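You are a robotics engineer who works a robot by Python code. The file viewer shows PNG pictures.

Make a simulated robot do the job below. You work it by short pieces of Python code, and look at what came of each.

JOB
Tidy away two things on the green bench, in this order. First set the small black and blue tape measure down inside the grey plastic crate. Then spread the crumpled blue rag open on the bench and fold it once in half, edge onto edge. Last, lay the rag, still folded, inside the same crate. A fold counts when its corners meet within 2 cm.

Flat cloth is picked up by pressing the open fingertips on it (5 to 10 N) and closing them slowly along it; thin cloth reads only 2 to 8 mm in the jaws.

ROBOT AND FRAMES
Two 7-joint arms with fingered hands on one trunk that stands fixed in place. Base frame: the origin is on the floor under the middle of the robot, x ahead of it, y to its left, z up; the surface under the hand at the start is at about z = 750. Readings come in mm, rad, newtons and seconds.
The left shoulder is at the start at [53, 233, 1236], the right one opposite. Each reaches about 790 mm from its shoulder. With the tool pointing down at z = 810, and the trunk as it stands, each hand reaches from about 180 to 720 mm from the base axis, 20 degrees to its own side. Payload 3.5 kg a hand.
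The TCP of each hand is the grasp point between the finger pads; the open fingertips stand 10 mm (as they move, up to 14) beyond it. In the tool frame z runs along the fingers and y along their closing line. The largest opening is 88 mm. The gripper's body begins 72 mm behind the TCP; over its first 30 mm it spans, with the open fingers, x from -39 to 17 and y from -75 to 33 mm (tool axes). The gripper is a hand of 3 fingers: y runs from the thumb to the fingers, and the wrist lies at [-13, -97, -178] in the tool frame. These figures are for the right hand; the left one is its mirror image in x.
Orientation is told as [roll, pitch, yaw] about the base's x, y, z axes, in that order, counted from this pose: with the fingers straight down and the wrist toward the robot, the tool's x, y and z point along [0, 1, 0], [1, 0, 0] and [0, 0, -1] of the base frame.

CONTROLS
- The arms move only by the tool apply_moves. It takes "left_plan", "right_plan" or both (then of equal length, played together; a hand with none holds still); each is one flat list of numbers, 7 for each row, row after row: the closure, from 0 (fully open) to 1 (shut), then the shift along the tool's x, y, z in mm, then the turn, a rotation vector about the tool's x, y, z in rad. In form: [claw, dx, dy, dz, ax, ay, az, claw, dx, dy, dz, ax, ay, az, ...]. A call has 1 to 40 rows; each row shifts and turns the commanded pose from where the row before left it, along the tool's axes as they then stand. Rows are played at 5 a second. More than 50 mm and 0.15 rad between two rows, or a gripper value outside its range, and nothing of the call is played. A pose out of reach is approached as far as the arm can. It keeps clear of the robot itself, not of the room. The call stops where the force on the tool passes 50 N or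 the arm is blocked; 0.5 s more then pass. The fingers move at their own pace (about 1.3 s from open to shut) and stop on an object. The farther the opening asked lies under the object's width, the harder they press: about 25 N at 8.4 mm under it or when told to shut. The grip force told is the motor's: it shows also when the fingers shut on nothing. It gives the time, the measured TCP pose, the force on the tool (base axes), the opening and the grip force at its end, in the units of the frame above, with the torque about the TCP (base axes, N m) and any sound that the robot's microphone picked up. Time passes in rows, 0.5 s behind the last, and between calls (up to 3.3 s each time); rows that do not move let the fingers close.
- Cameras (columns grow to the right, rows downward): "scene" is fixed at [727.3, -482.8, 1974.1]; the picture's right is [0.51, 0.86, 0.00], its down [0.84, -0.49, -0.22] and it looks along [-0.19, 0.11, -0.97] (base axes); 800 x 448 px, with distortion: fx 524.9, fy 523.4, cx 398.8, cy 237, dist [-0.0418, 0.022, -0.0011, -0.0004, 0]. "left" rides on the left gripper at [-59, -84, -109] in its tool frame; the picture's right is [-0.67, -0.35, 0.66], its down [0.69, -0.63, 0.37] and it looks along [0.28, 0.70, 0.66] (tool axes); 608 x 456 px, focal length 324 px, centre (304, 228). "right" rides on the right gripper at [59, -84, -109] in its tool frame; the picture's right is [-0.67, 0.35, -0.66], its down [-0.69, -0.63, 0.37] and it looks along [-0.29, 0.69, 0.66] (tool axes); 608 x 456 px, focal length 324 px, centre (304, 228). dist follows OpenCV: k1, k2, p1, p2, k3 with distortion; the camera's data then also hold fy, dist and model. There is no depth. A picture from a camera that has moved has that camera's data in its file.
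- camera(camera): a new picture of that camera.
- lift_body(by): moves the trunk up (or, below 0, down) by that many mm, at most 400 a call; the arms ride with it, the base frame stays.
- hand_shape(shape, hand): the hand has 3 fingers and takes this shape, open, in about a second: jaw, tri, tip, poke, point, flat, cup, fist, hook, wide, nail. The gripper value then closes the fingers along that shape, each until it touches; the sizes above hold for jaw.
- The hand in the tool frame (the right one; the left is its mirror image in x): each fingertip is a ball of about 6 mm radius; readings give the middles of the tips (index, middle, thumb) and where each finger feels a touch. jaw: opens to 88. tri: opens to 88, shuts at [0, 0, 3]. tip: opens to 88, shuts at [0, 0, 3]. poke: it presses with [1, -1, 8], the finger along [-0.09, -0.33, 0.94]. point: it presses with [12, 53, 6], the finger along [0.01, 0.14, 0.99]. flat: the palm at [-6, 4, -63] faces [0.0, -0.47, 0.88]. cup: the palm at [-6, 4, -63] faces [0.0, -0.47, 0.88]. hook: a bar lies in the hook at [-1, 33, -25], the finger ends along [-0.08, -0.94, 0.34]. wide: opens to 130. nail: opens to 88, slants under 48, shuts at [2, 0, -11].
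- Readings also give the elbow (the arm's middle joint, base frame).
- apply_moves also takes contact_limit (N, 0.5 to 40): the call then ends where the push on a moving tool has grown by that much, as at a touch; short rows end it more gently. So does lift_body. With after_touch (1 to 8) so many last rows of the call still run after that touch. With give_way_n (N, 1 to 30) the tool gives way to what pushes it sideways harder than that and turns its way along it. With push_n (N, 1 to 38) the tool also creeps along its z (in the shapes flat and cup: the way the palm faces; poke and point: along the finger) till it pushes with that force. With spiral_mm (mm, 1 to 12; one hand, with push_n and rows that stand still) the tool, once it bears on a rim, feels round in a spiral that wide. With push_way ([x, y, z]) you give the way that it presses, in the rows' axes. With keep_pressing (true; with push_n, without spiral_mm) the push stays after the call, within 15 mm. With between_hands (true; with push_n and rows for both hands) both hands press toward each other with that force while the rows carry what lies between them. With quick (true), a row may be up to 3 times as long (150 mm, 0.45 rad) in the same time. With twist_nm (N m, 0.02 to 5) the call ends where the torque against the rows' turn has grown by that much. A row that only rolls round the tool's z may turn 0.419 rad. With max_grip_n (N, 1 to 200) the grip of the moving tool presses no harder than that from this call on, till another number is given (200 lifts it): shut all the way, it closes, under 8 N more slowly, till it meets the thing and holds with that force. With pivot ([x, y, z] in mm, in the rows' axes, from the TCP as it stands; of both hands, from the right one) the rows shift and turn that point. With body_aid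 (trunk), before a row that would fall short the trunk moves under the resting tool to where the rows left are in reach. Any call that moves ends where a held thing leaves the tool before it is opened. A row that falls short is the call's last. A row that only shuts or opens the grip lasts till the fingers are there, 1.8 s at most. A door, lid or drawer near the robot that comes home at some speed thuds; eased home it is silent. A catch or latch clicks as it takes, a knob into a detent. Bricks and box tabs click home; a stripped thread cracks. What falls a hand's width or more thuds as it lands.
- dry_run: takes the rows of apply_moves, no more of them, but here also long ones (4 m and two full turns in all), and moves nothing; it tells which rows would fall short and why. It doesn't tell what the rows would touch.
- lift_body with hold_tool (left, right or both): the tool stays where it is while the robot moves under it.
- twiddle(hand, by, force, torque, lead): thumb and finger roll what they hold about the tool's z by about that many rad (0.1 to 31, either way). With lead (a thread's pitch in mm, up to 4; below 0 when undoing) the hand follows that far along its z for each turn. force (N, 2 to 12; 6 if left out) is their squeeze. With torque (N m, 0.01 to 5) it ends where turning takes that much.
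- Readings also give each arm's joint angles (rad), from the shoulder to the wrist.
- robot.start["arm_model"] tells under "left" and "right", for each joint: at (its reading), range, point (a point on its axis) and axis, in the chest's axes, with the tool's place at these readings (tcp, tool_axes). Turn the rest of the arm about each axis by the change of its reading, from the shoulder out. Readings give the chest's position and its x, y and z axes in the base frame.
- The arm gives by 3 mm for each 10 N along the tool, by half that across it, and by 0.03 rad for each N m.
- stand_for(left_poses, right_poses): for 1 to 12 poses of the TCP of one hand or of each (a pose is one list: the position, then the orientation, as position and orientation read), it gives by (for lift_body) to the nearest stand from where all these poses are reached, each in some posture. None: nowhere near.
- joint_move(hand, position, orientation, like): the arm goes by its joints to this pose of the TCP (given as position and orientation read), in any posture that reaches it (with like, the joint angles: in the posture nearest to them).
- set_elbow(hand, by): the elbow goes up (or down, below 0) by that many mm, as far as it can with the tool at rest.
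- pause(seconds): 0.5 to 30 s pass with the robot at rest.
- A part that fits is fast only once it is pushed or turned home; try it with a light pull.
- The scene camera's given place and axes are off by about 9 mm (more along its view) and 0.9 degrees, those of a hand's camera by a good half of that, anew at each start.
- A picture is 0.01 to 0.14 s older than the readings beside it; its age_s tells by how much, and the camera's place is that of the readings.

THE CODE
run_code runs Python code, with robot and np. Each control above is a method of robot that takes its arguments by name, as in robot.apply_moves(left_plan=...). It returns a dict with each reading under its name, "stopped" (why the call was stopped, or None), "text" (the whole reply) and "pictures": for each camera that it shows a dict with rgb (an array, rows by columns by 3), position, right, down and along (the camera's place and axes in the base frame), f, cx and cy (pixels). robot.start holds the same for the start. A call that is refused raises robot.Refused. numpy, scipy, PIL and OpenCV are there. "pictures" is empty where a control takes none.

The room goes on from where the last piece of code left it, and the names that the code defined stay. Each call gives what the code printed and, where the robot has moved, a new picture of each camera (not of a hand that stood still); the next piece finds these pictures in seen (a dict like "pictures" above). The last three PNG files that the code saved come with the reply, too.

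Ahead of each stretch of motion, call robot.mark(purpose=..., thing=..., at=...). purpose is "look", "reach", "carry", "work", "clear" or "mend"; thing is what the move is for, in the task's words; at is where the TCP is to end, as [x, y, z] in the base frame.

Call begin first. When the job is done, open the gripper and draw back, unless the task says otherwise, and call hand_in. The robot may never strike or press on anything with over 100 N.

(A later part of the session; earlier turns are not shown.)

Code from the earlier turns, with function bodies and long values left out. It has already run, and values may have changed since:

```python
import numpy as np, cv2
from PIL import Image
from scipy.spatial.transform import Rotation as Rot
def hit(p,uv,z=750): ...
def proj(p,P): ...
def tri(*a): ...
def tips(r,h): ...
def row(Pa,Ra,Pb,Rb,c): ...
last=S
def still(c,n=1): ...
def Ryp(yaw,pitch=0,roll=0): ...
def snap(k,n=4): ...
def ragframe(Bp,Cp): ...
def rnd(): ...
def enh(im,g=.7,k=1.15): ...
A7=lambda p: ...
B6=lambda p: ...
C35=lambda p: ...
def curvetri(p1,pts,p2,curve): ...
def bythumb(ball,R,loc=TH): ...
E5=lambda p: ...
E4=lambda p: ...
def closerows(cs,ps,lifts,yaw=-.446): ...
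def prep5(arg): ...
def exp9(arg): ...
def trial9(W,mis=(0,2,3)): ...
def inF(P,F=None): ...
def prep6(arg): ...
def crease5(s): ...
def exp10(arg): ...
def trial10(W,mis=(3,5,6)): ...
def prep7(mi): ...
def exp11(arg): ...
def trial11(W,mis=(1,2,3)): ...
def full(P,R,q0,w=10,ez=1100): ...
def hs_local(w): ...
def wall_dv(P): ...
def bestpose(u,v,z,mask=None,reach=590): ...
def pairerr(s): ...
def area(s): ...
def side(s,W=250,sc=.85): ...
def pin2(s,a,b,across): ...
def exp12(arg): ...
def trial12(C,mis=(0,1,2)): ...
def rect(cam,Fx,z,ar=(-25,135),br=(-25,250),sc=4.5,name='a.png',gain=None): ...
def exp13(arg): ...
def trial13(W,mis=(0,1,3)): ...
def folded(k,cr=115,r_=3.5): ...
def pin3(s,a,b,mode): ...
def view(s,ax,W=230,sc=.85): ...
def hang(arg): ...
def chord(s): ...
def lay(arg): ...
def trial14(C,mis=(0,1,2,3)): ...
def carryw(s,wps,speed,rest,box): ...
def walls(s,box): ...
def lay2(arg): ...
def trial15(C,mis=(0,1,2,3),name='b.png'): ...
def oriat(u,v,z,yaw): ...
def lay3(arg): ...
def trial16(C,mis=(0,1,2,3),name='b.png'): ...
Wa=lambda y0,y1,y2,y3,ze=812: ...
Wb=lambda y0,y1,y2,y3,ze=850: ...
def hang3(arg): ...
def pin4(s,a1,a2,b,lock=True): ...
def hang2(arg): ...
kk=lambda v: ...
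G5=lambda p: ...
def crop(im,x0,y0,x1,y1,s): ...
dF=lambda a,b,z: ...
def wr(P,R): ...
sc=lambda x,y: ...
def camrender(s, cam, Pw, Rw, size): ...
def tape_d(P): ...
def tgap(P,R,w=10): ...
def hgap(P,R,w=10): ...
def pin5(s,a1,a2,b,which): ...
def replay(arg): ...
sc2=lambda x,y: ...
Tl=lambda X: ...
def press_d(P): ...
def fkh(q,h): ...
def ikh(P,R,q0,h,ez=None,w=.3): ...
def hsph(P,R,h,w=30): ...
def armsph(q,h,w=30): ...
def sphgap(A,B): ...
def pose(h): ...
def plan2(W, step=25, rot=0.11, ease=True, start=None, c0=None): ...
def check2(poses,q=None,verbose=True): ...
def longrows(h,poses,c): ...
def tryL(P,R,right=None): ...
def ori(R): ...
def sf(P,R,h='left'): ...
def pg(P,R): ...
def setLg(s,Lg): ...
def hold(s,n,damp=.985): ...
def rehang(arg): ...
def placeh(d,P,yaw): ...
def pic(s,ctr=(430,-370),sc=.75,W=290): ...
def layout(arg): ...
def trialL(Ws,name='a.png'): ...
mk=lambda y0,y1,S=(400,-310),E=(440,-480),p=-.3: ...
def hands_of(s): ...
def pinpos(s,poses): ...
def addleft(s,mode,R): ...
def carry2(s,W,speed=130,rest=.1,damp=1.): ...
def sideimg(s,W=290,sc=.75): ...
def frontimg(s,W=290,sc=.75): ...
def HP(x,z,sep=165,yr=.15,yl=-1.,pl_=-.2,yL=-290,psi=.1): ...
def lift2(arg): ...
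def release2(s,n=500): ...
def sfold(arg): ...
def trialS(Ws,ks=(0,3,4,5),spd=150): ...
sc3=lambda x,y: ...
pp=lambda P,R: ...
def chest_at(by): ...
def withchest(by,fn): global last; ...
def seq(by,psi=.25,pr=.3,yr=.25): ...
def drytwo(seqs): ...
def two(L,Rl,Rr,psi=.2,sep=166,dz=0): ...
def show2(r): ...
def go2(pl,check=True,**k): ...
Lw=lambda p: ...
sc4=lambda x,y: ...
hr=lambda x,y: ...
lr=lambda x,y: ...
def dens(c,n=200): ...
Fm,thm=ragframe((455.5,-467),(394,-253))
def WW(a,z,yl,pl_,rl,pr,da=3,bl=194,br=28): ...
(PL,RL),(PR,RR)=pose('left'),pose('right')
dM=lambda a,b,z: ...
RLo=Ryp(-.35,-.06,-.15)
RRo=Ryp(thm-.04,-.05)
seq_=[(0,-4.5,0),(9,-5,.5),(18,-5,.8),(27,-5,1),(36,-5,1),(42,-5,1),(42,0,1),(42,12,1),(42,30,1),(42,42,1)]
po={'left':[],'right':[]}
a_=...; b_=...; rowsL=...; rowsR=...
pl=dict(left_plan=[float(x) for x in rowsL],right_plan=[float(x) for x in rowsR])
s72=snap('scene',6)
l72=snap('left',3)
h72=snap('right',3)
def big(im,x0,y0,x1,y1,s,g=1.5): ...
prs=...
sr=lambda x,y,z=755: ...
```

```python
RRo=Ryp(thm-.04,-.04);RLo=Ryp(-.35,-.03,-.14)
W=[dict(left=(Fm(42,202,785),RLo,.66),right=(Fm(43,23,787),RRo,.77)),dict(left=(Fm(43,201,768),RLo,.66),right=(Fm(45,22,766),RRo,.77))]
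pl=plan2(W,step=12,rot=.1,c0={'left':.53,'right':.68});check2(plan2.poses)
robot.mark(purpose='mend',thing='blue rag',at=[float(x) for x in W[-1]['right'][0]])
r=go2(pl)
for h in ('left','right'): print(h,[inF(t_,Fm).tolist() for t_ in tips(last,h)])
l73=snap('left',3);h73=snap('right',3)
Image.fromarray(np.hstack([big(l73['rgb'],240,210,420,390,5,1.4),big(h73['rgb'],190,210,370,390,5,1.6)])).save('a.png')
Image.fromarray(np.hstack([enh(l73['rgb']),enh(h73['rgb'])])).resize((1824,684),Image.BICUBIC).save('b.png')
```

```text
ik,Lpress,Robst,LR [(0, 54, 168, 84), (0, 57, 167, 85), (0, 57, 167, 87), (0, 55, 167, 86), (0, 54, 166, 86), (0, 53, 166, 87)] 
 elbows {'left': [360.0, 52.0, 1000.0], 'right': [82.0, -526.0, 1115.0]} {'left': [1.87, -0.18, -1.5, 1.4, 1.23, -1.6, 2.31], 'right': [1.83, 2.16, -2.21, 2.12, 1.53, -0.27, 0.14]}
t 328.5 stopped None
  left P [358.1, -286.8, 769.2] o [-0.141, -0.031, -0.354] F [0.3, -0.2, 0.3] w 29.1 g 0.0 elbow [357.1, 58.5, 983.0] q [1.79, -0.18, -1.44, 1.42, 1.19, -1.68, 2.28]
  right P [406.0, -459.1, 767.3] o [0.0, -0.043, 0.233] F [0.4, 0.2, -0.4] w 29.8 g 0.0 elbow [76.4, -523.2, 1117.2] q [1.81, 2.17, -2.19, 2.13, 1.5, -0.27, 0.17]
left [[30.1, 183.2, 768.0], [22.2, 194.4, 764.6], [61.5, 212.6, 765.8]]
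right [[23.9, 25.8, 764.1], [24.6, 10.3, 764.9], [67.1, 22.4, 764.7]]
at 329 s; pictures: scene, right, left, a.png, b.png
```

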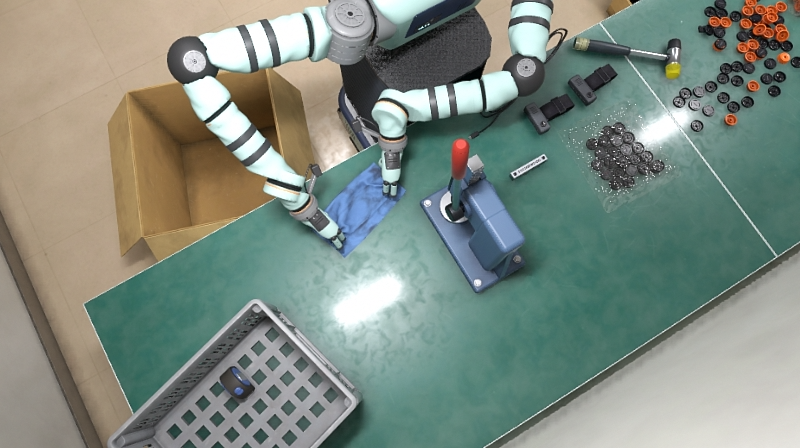

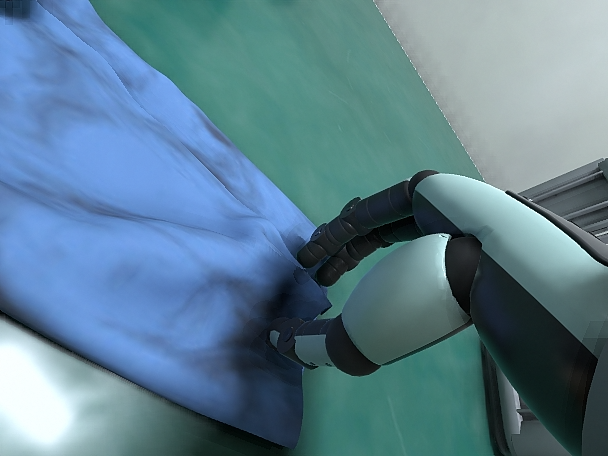

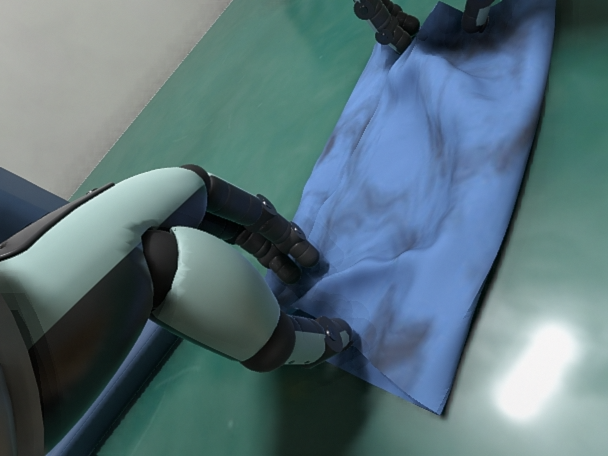

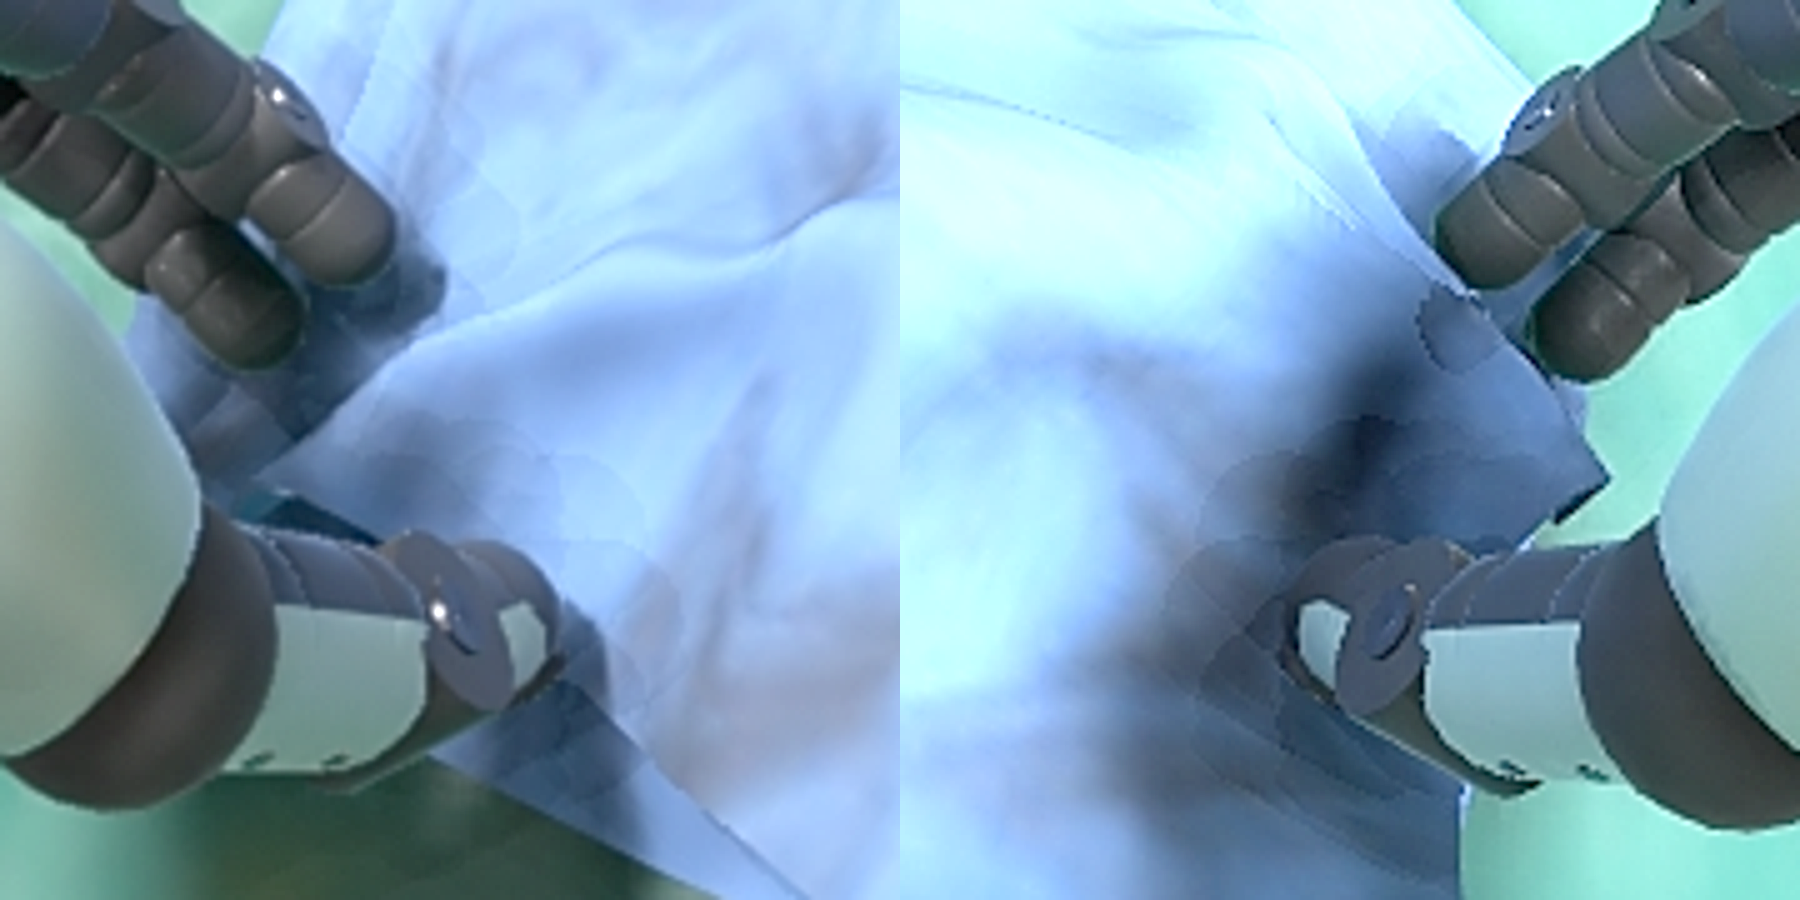

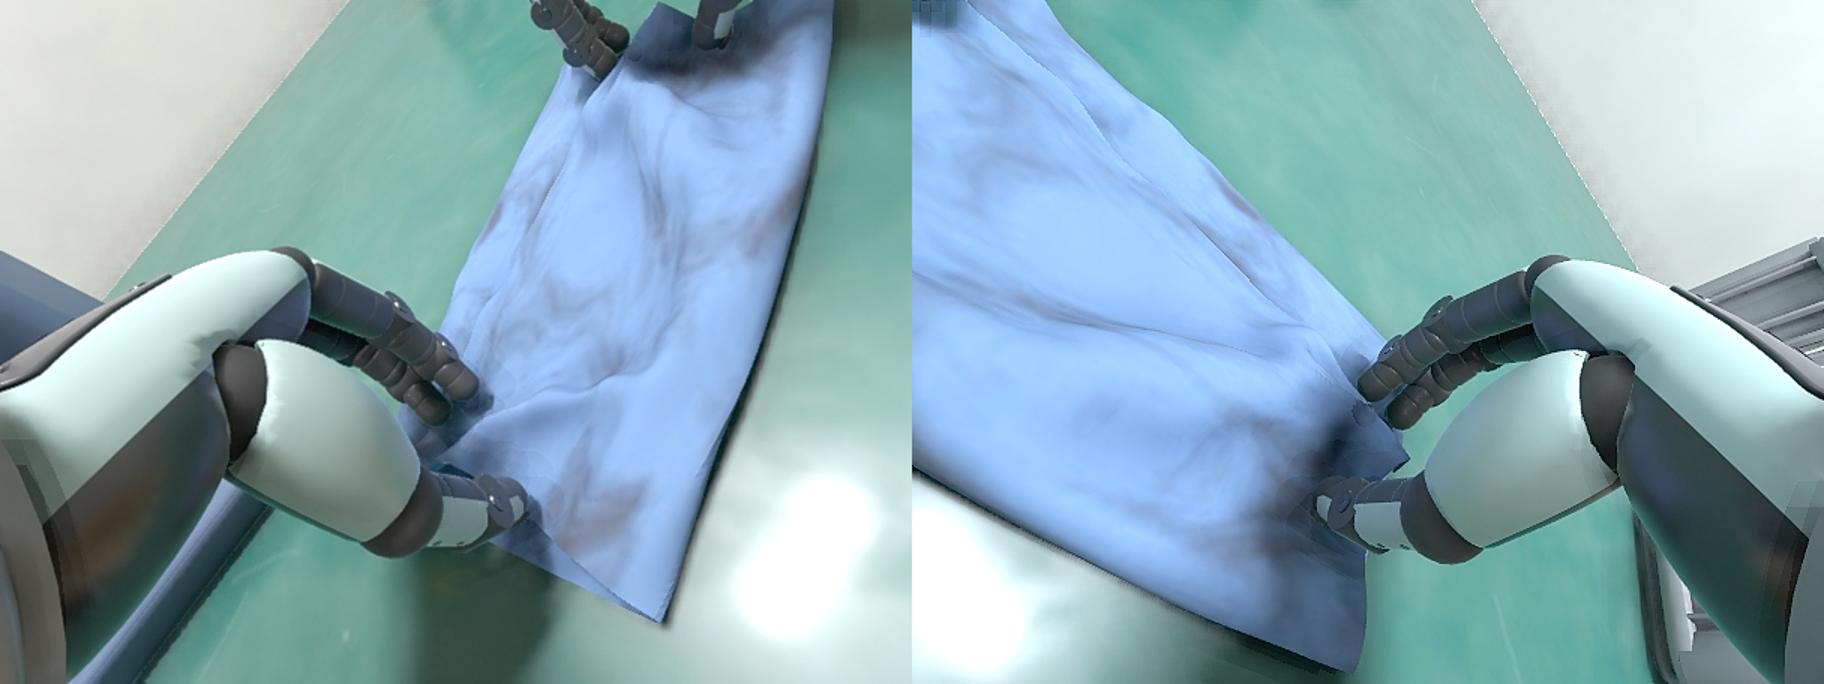

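```python
robot.mark(purpose='mend',thing='blue rag',at=[float(x) for x in Fm(38,22,764)])
W=[dict(left=(Fm(43,196.5,766),RLo,.66),right=(Fm(43,22,765),RRo,.82)),dict(left=(Fm(43,196,762),RLo,.66),right=(Fm(38.5,22,764),RRo,1.))]
pl=plan2(W,step=1.6,rot=.1,ease=False,c0={'left':.66,'right':.77});print(len(pl['left_plan'])//7)
for k in pl: pl[k]+=still(pl[k][-7],2)
r=go2(pl,max_grip_n=10)
pl=still(.66,3)
for c in np.arange(.70,1.001,.05): pl+=still(float(min(c,1)))
pl+=still(1.0,3)
r=go2(dict(left_plan=pl),check=False,push_n=4.5,max_grip_n=10)
for h in ('left','right'): print(h,[inF(t_,Fm).tolist() for t_ in tips(last,h)])
l74=snap('left',3);h74=snap('right',3)
Image.fromarray(np.hstack([big(l74['rgb'],240,210,420,390,5,1.4),big(h74['rgb'],190,210,370,390,5,1.6)])).save('a.png')
```

```text
6
t 330.6 stopped None
  left P [360.8, -289.3, 762.1] o [-0.141, -0.031, -0.354] F [0.0, 0.4, 1.0] w 31.1 g 0.0 elbow [352.8, 54.8, 967.3] q [1.74, -0.2, -1.42, 1.38, 1.15, -1.68, 2.24]
  right P [412.1, -457.0, 762.2] o [0.001, -0.045, 0.241] F [-0.1, -0.2, -0.8] w 0.0 g 3.6 elbow [86.9, -525.4, 1116.3] q [1.81, 2.14, -2.2, 2.12, 1.48, -0.25, 0.2]
t 335.0 stopped None
  left P [361.6, -291.2, 760.1] o [-0.141, -0.033, -0.354] F [0.6, -0.8, 5.1] w 9.4 g 10.1 elbow [353.4, 57.5, 968.8] q [1.74, -0.21, -1.43, 1.37, 1.14, -1.67, 2.24]
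  right P [412.0, -456.9, 762.4] o [0.001, -0.045, 0.241] F [-0.4, 0.7, -0.3] w 0.0 g 10.1 elbow [86.9, -525.4, 1116.3] q [1.81, 2.14, -2.2, 2.12, 1.48, -0.25, 0.2]
left [[38.5, 186.1, 759.4], [31.1, 197.1, 757.9], [45.6, 196.0, 759.6]]
right [[39.2, 28.8, 759.5], [36.7, 11.6, 757.5], [45.8, 21.0, 758.1]]
at 335 s; pictures: scene, right, left, a.png
```

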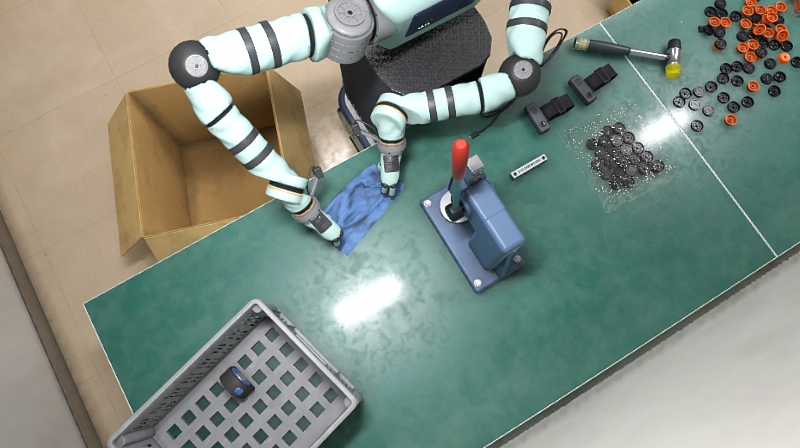

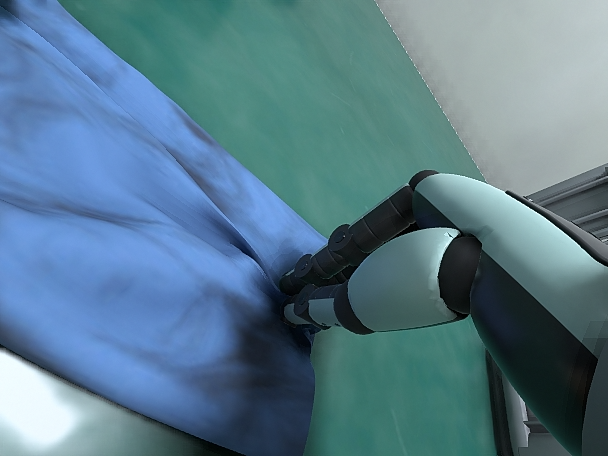

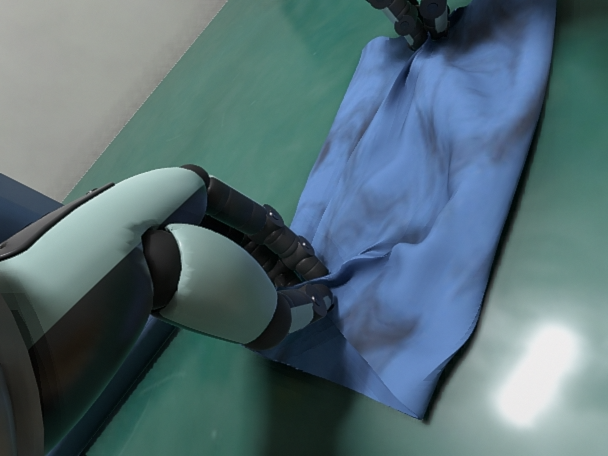

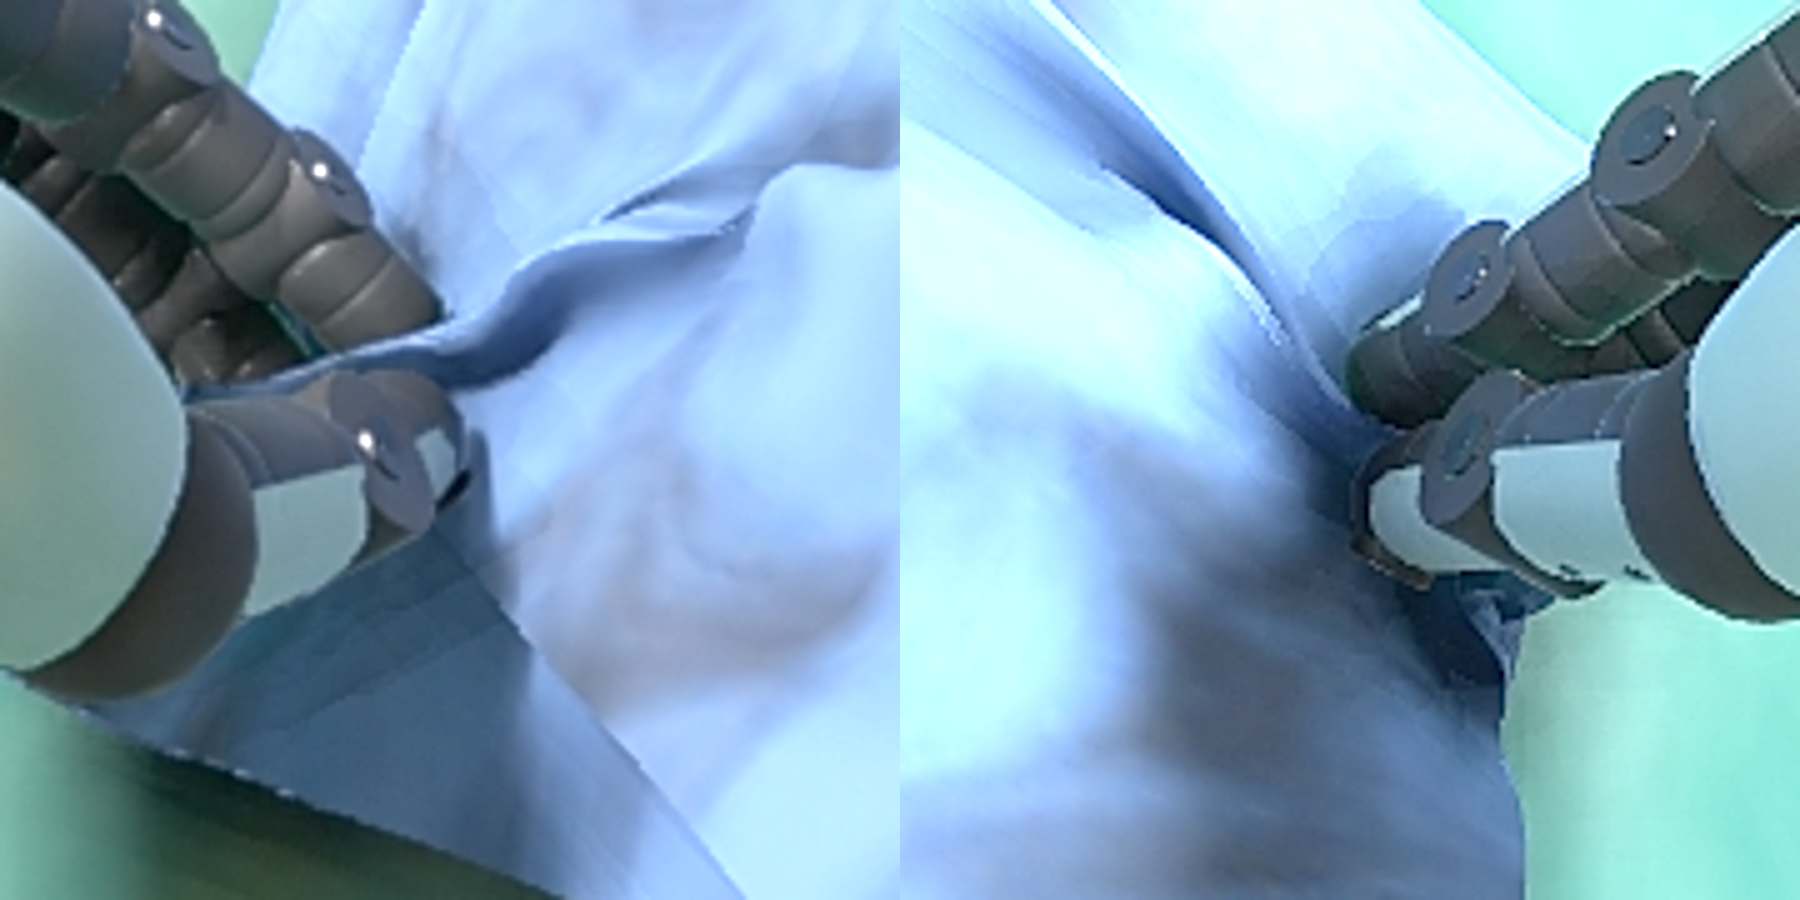

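```python
aL,aR=inF(pose('left')[0],Fm),inF(pose('right')[0],Fm);print(aL,aR)
s74=snap('scene',4)
def W3(al,ar,z,yl=-.35,pl_=-.04,rl=-.15,pr=-.04,bl=195,br=22): return dict(left=(Fm(al,bl,z),Ryp(yl,pl_,rl),1),right=(Fm(ar,br,z),Ryp(thm-.04,pr),1))
W=[W3(43,39.5,775),W3(52,48,800,-.4,-.06,-.17,0),W3(76,70,832,-.5,-.1,-.22,.05)]
pl=plan2(W,step=13,rot=.1);check2(plan2.poses)
robot.mark(purpose='mend',thing='blue rag',at=[float(x) for x in W[-1]['right'][0]])
r=go2(pl);print(inF(pose('left')[0],Fm),inF(pose('right')[0],Fm))
s75=snap('scene',5);l75=snap('left',2);h75=snap('right',2)
Image.fromarray(np.vstack([rect(s74,Fm,755,ar=(-35,125),name=None),rect(s75,Fm,755,ar=(-35,125),name=None)])).save('a.png')
Image.fromarray(np.hstack([enh(l75['rgb']),enh(h75['rgb'])])).resize((1824,684),Image.BICUBIC).save('b.png')
```

```text
[ 41.7 194.9 760.1] [ 39.   21.7 762.4]
ik,Lpress,Robst,LR [(0, 55, 164, 82), (0, 58, 165, 83), (0, 65, 165, 87), (0, 73, 166, 80), (0, 81, 167, 74), (0, 90, 169, 67), (0, 100, 172, 61), (0, 106, 173, 57)] 
 elbows {'left': [364.0, 64.0, 994.0], 'right': [33.0, -514.0, 1119.0]} {'left': [1.81, -0.15, -1.32, 1.56, 1.15, -1.68, 2.2], 'right': [1.84, 2.33, -1.96, 2.18, 1.89, -0.69, 0.06]}
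t 337.0 stopped None
  left P [328.6, -300.0, 830.2] o [-0.217, -0.101, -0.495] F [-0.5, 0.4, 0.2] w 8.6 g 10.2 elbow [368.9, 64.9, 1015.5] q [1.89, -0.13, -1.37, 1.58, 1.19, -1.63, 2.26]
  right P [383.2, -463.5, 833.3] o [0.0, 0.055, 0.239] F [-0.5, -0.3, 0.5] w 0.0 g 10.1 elbow [29.0, -514.1, 1119.9] q [1.82, 2.34, -1.93, 2.2, 1.89, -0.7, 0.08]
[ 75.8 195.6 830.2] [ 68.5  23.3 833.3]
at 337 s; pictures: scene, right, left, a.png, b.png
```

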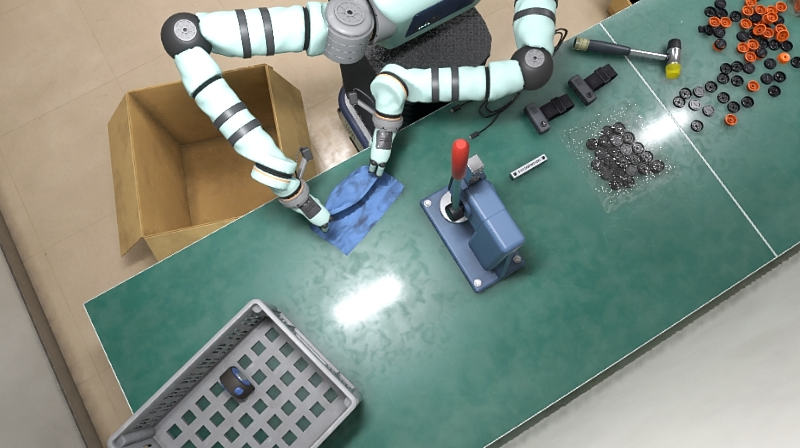

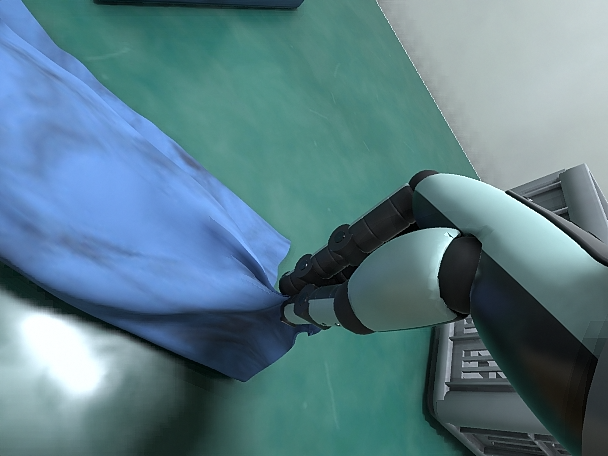

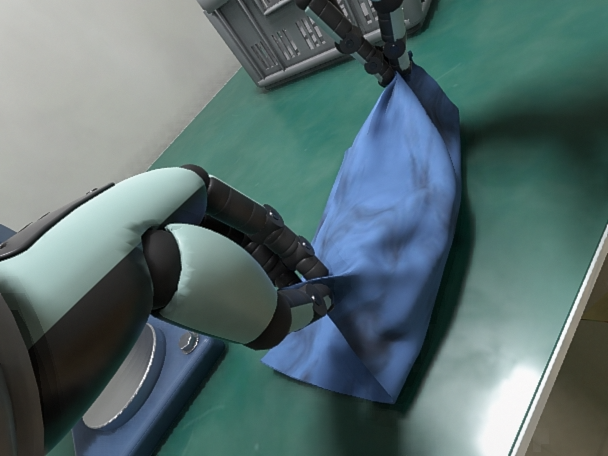

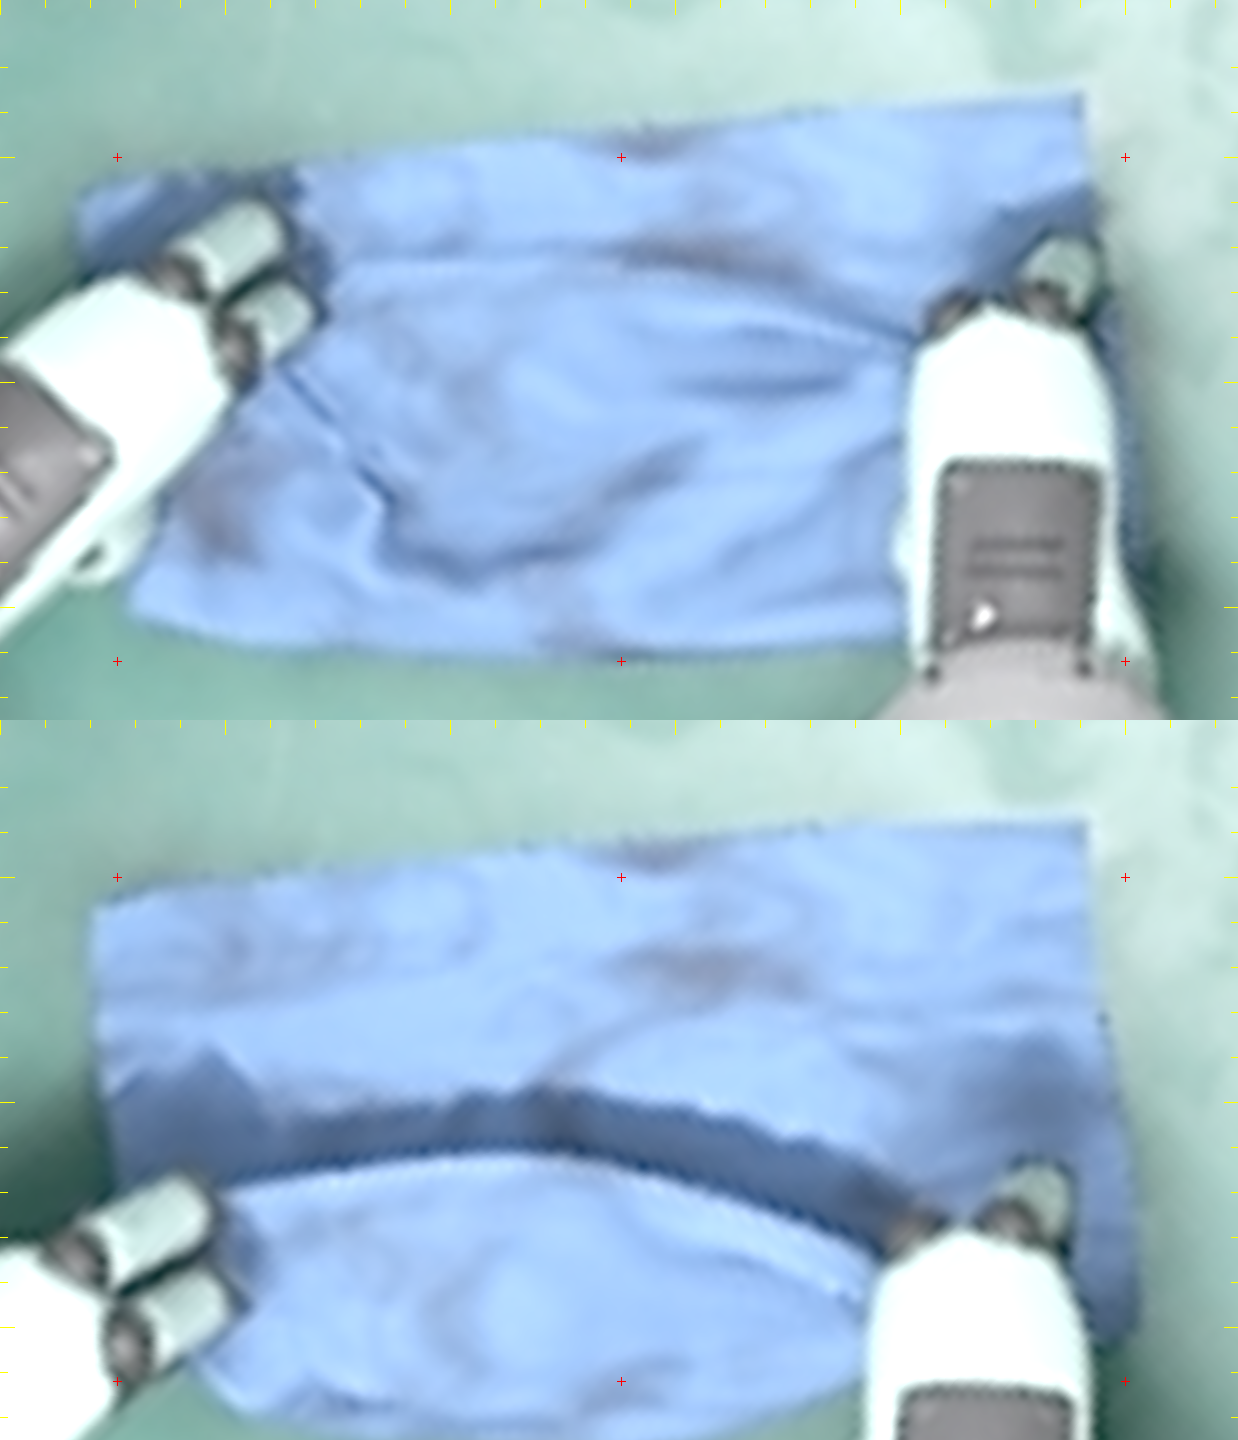

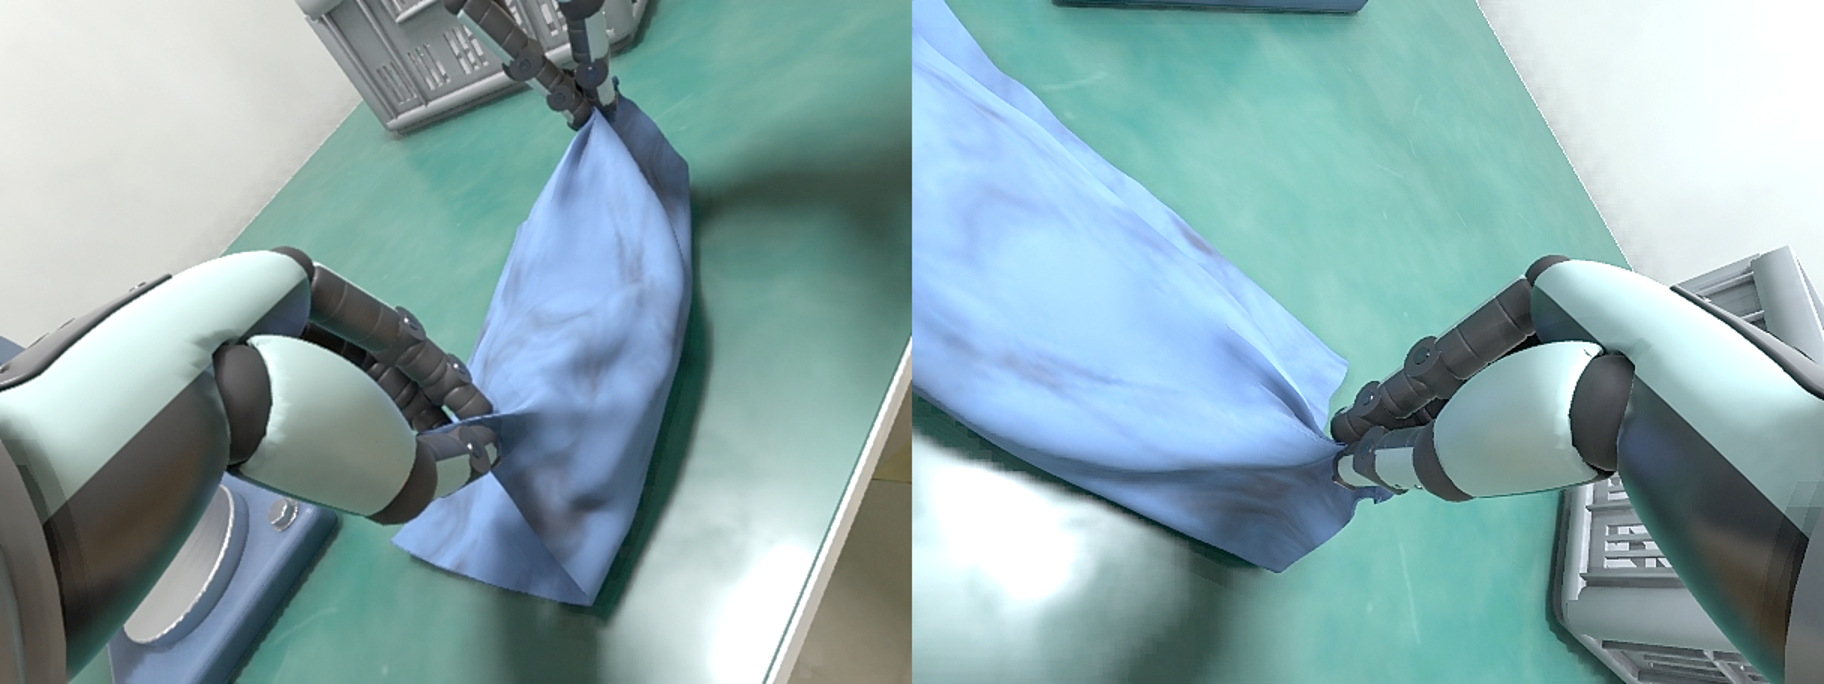

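```python
Fk,thk=ragframe(Fm(-14,8,0)[:2],Fm(3,229,0)[:2]);print(thk,inF(pose('left')[0],Fk),inF(pose('right')[0],Fk))
def W4(al,ar,z,yl=-.33,pl_=-.04,rl=-.15,pr=-.04,bl=193,br=20.5): return dict(left=(Fk(al,bl,z),Ryp(yl,pl_,rl),1),right=(Fk(ar,br,z),Ryp(thk-.06,pr),1))
W=[W4(52,58,824,-.42,-.09,-.19,0),W4(33,40,800,-.35,-.08,-.16,-.06),W4(25,32,778,-.32,-.08,-.15,-.08)]
pl=plan2(W,step=10,rot=.1);check2(plan2.poses)
robot.mark(purpose='work',thing='blue rag',at=[float(x) for x in W[-1]['right'][0]])
r=go2(pl);print(inF(pose('left')[0],Fk),inF(pose('right')[0],Fk))
s76=snap('scene',6);l76=snap('left',2);h76=snap('right',2)
rect(s76,Fk,755,ar=(-35,125),name='a.png')
Image.fromarray(np.hstack([enh(l76['rgb']),enh(h76['rgb'])])).resize((1824,684),Image.BICUBIC).save('b.png')
```

```text
0.3566138069176223 [ 75.2 193.9 830.2] [ 81.1  21.6 833.3]
ik,Lpress,Robst,LR [(0, 100, 172, 59), (0, 90, 168, 65), (0, 81, 165, 70), (0, 73, 163, 76), (0, 64, 162, 82), (0, 57, 162, 88), (0, 51, 162, 90), (0, 45, 161, 88), (0, 42, 161, 87)] 
 elbows {'left': [362.0, 60.0, 994.0], 'right': [98.0, -527.0, 1117.0]} {'left': [1.83, -0.16, -1.47, 1.41, 1.17, -1.64, 2.31], 'right': [1.82, 2.1, -2.16, 2.08, 1.69, -0.24, -0.02]}
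t 339.5 stopped None
  left P [374.8, -284.1, 778.8] o [-0.154, -0.079, -0.323] F [-0.7, -0.9, -0.8] w 8.6 g 9.8 elbow [363.5, 61.2, 992.8] q [1.82, -0.15, -1.46, 1.43, 1.18, -1.66, 2.32]
  right P [427.7, -447.4, 777.2] o [-0.001, -0.081, 0.302] F [-0.6, -0.6, 0.2] w 0.0 g 10.3 elbow [91.8, -527.1, 1120.5] q [1.8, 2.12, -2.14, 2.1, 1.71, -0.25, -0.04]
[ 26.3 192.7 778.8] [ 33.8  21.2 777.2]
at 339 s; pictures: scene, right, left, a.png, b.png
```

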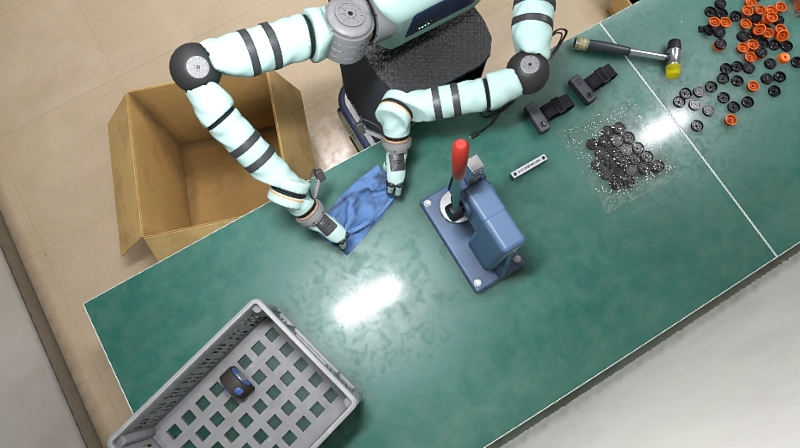

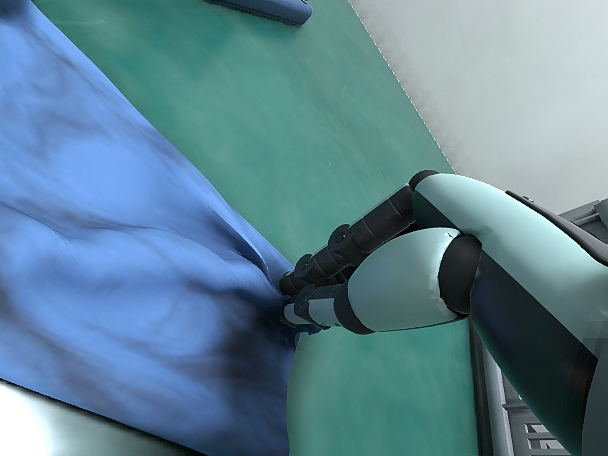

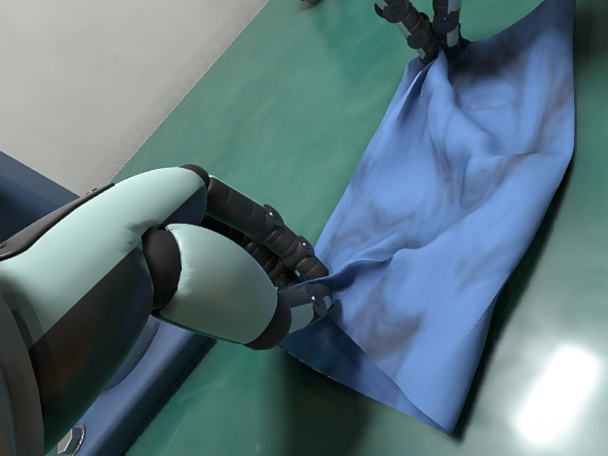

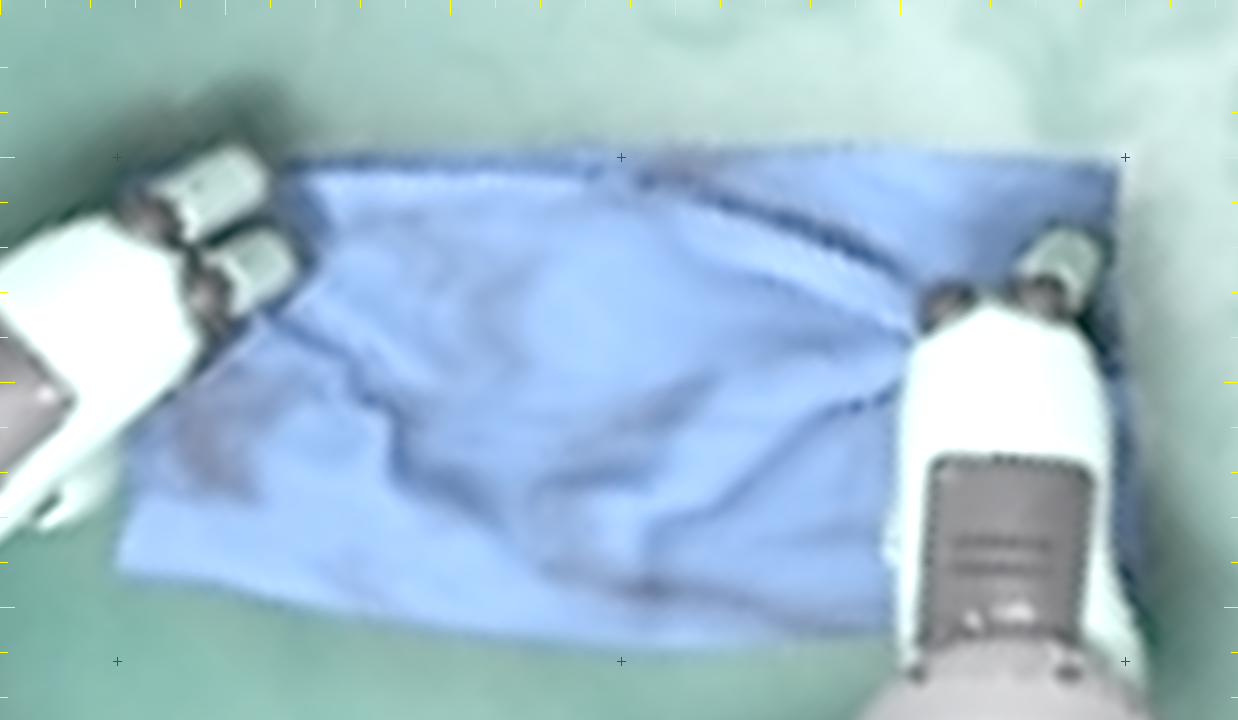

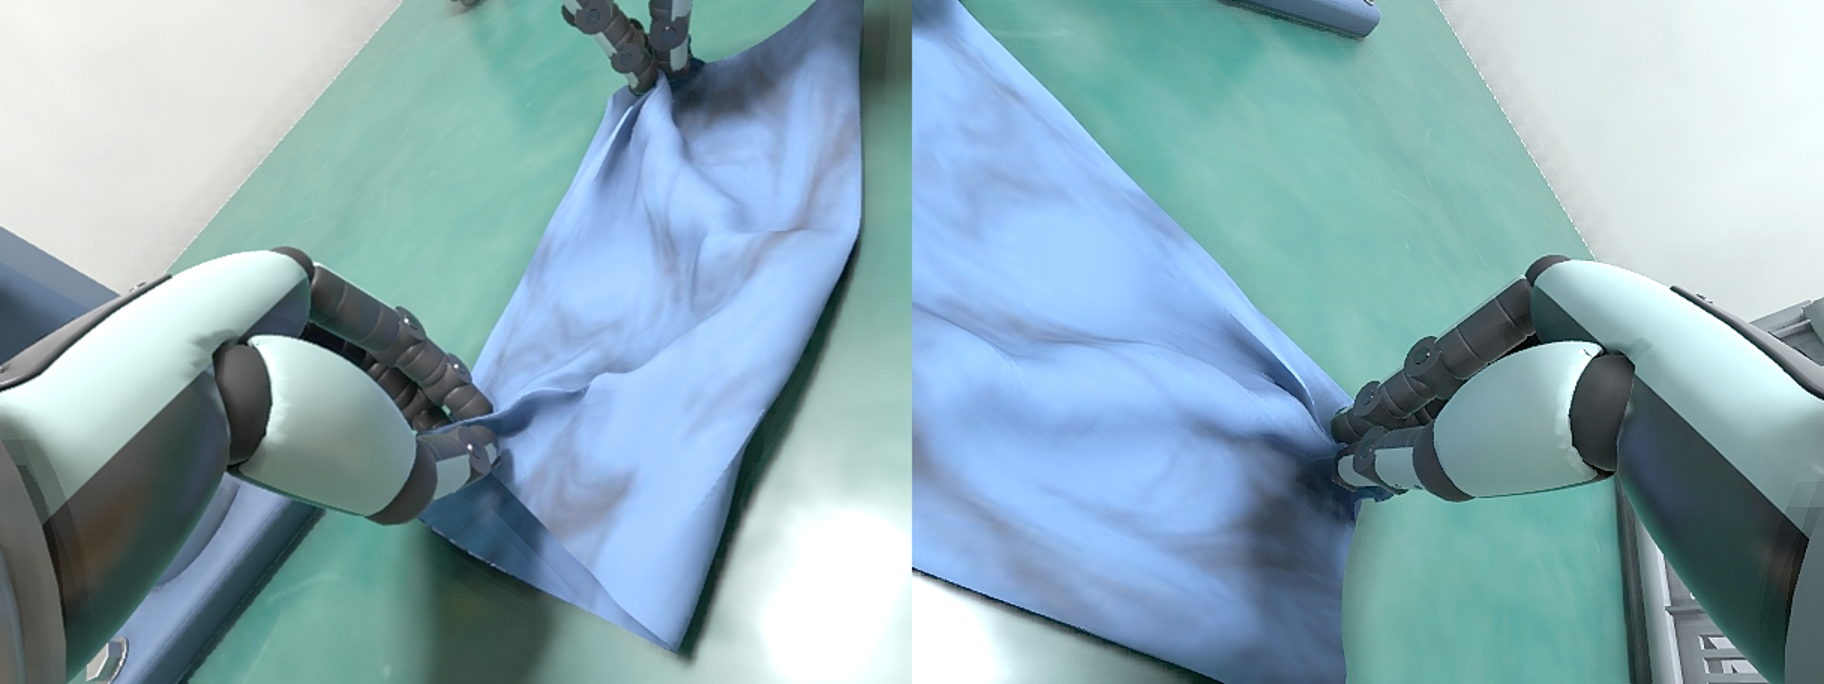

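```python
W=[W4(31,33,766,-.30,-.06,-.13,-.06)];W[0]['right']=(Fk(33,20.5,769),W[0]['right'][1],1)
pl=plan2(W,step=5,rot=.1,ease=False)
robot.mark(purpose='work',thing='blue rag',at=[float(x) for x in W[-1]['right'][0]])
r=go2(pl)
PL,RL=pose('left');dK=lambda a,b,z:Fk(a,b,z)-Fk(0,0,0);ang=thk+.30
rowsL=still(1.,4);a_=(PL,RL);po={'left':[]}
for w in (11,16,21,26,30):
    dt_=6.7+w/2-3.5;df_=max(6.7+w/2-8.8,0);nl=(PL+dK(-np.cos(ang)*dt_,np.sin(ang)*df_*1.15,0),RL);rowsL+=row(*a_,*nl,1-w/88);a_=nl;po['left'].append(nl)
check2(po)
r=go2(dict(left_plan=[float(x) for x in rowsL]+still(1-30/88,1)),push_n=4)
print([inF(t_,Fk).tolist() for t_ in tips(last,'left')])
s77=snap('scene',6);l77=snap('left',2);h77=snap('right',2)
rect(s77,Fk,755,ar=(-35,125),name='a.png')
Image.fromarray(np.hstack([enh(l77['rgb']),enh(h77['rgb'])])).resize((1824,684),Image.BICUBIC).save('b.png')
```

```text
t 340.4 stopped None
  left P [369.0, -285.4, 766.0] o [-0.13, -0.058, -0.299] F [0.0, 0.3, 1.0] w 8.6 g 10.3 elbow [352.3, 57.4, 968.4] q [1.74, -0.2, -1.42, 1.38, 1.15, -1.74, 2.3]
  right P [429.5, -449.1, 770.1] o [-0.001, -0.061, 0.294] F [0.8, 0.3, -0.3] w 0.0 g 10.2 elbow [99.4, -524.2, 1117.7] q [1.78, 2.09, -2.13, 2.09, 1.63, -0.24, 0.05]
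ik,Lpress,Robst,LR [(0, 38, 163, 82), (0, 35, 163, 84), (0, 33, 163, 86), (0, 30, 163, 88), (0, 28, 163, 89)] 
 elbows {'left': [362.0, 69.0, 968.0], 'right': [102.0, -527.0, 1118.0]} {'left': [1.72, -0.16, -1.42, 1.42, 1.14, -1.73, 2.29], 'right': [1.78, 2.09, -2.13, 2.09, 1.63, -0.24, 0.05]}
t 342.8 stopped None
  left P [381.1, -272.3, 761.2] o [-0.132, -0.056, -0.297] F [1.3, 0.6, 5.9] w 32.0 g 0.1 elbow [361.6, 71.2, 962.6] q [1.72, -0.15, -1.43, 1.43, 1.13, -1.73, 2.29]
  right P [429.3, -449.0, 770.2] o [-0.001, -0.061, 0.294] F [-0.8, 1.1, -0.3] w 0.0 g 10.1 elbow [99.4, -524.2, 1117.7] q [1.78, 2.09, -2.14, 2.09, 1.63, -0.24, 0.04]
[[2.4, 185.1, 760.1], [-7.4, 194.3, 757.8], [34.5, 213.4, 758.0]]
at 343 s; pictures: scene, right, left, a.png, b.png
```

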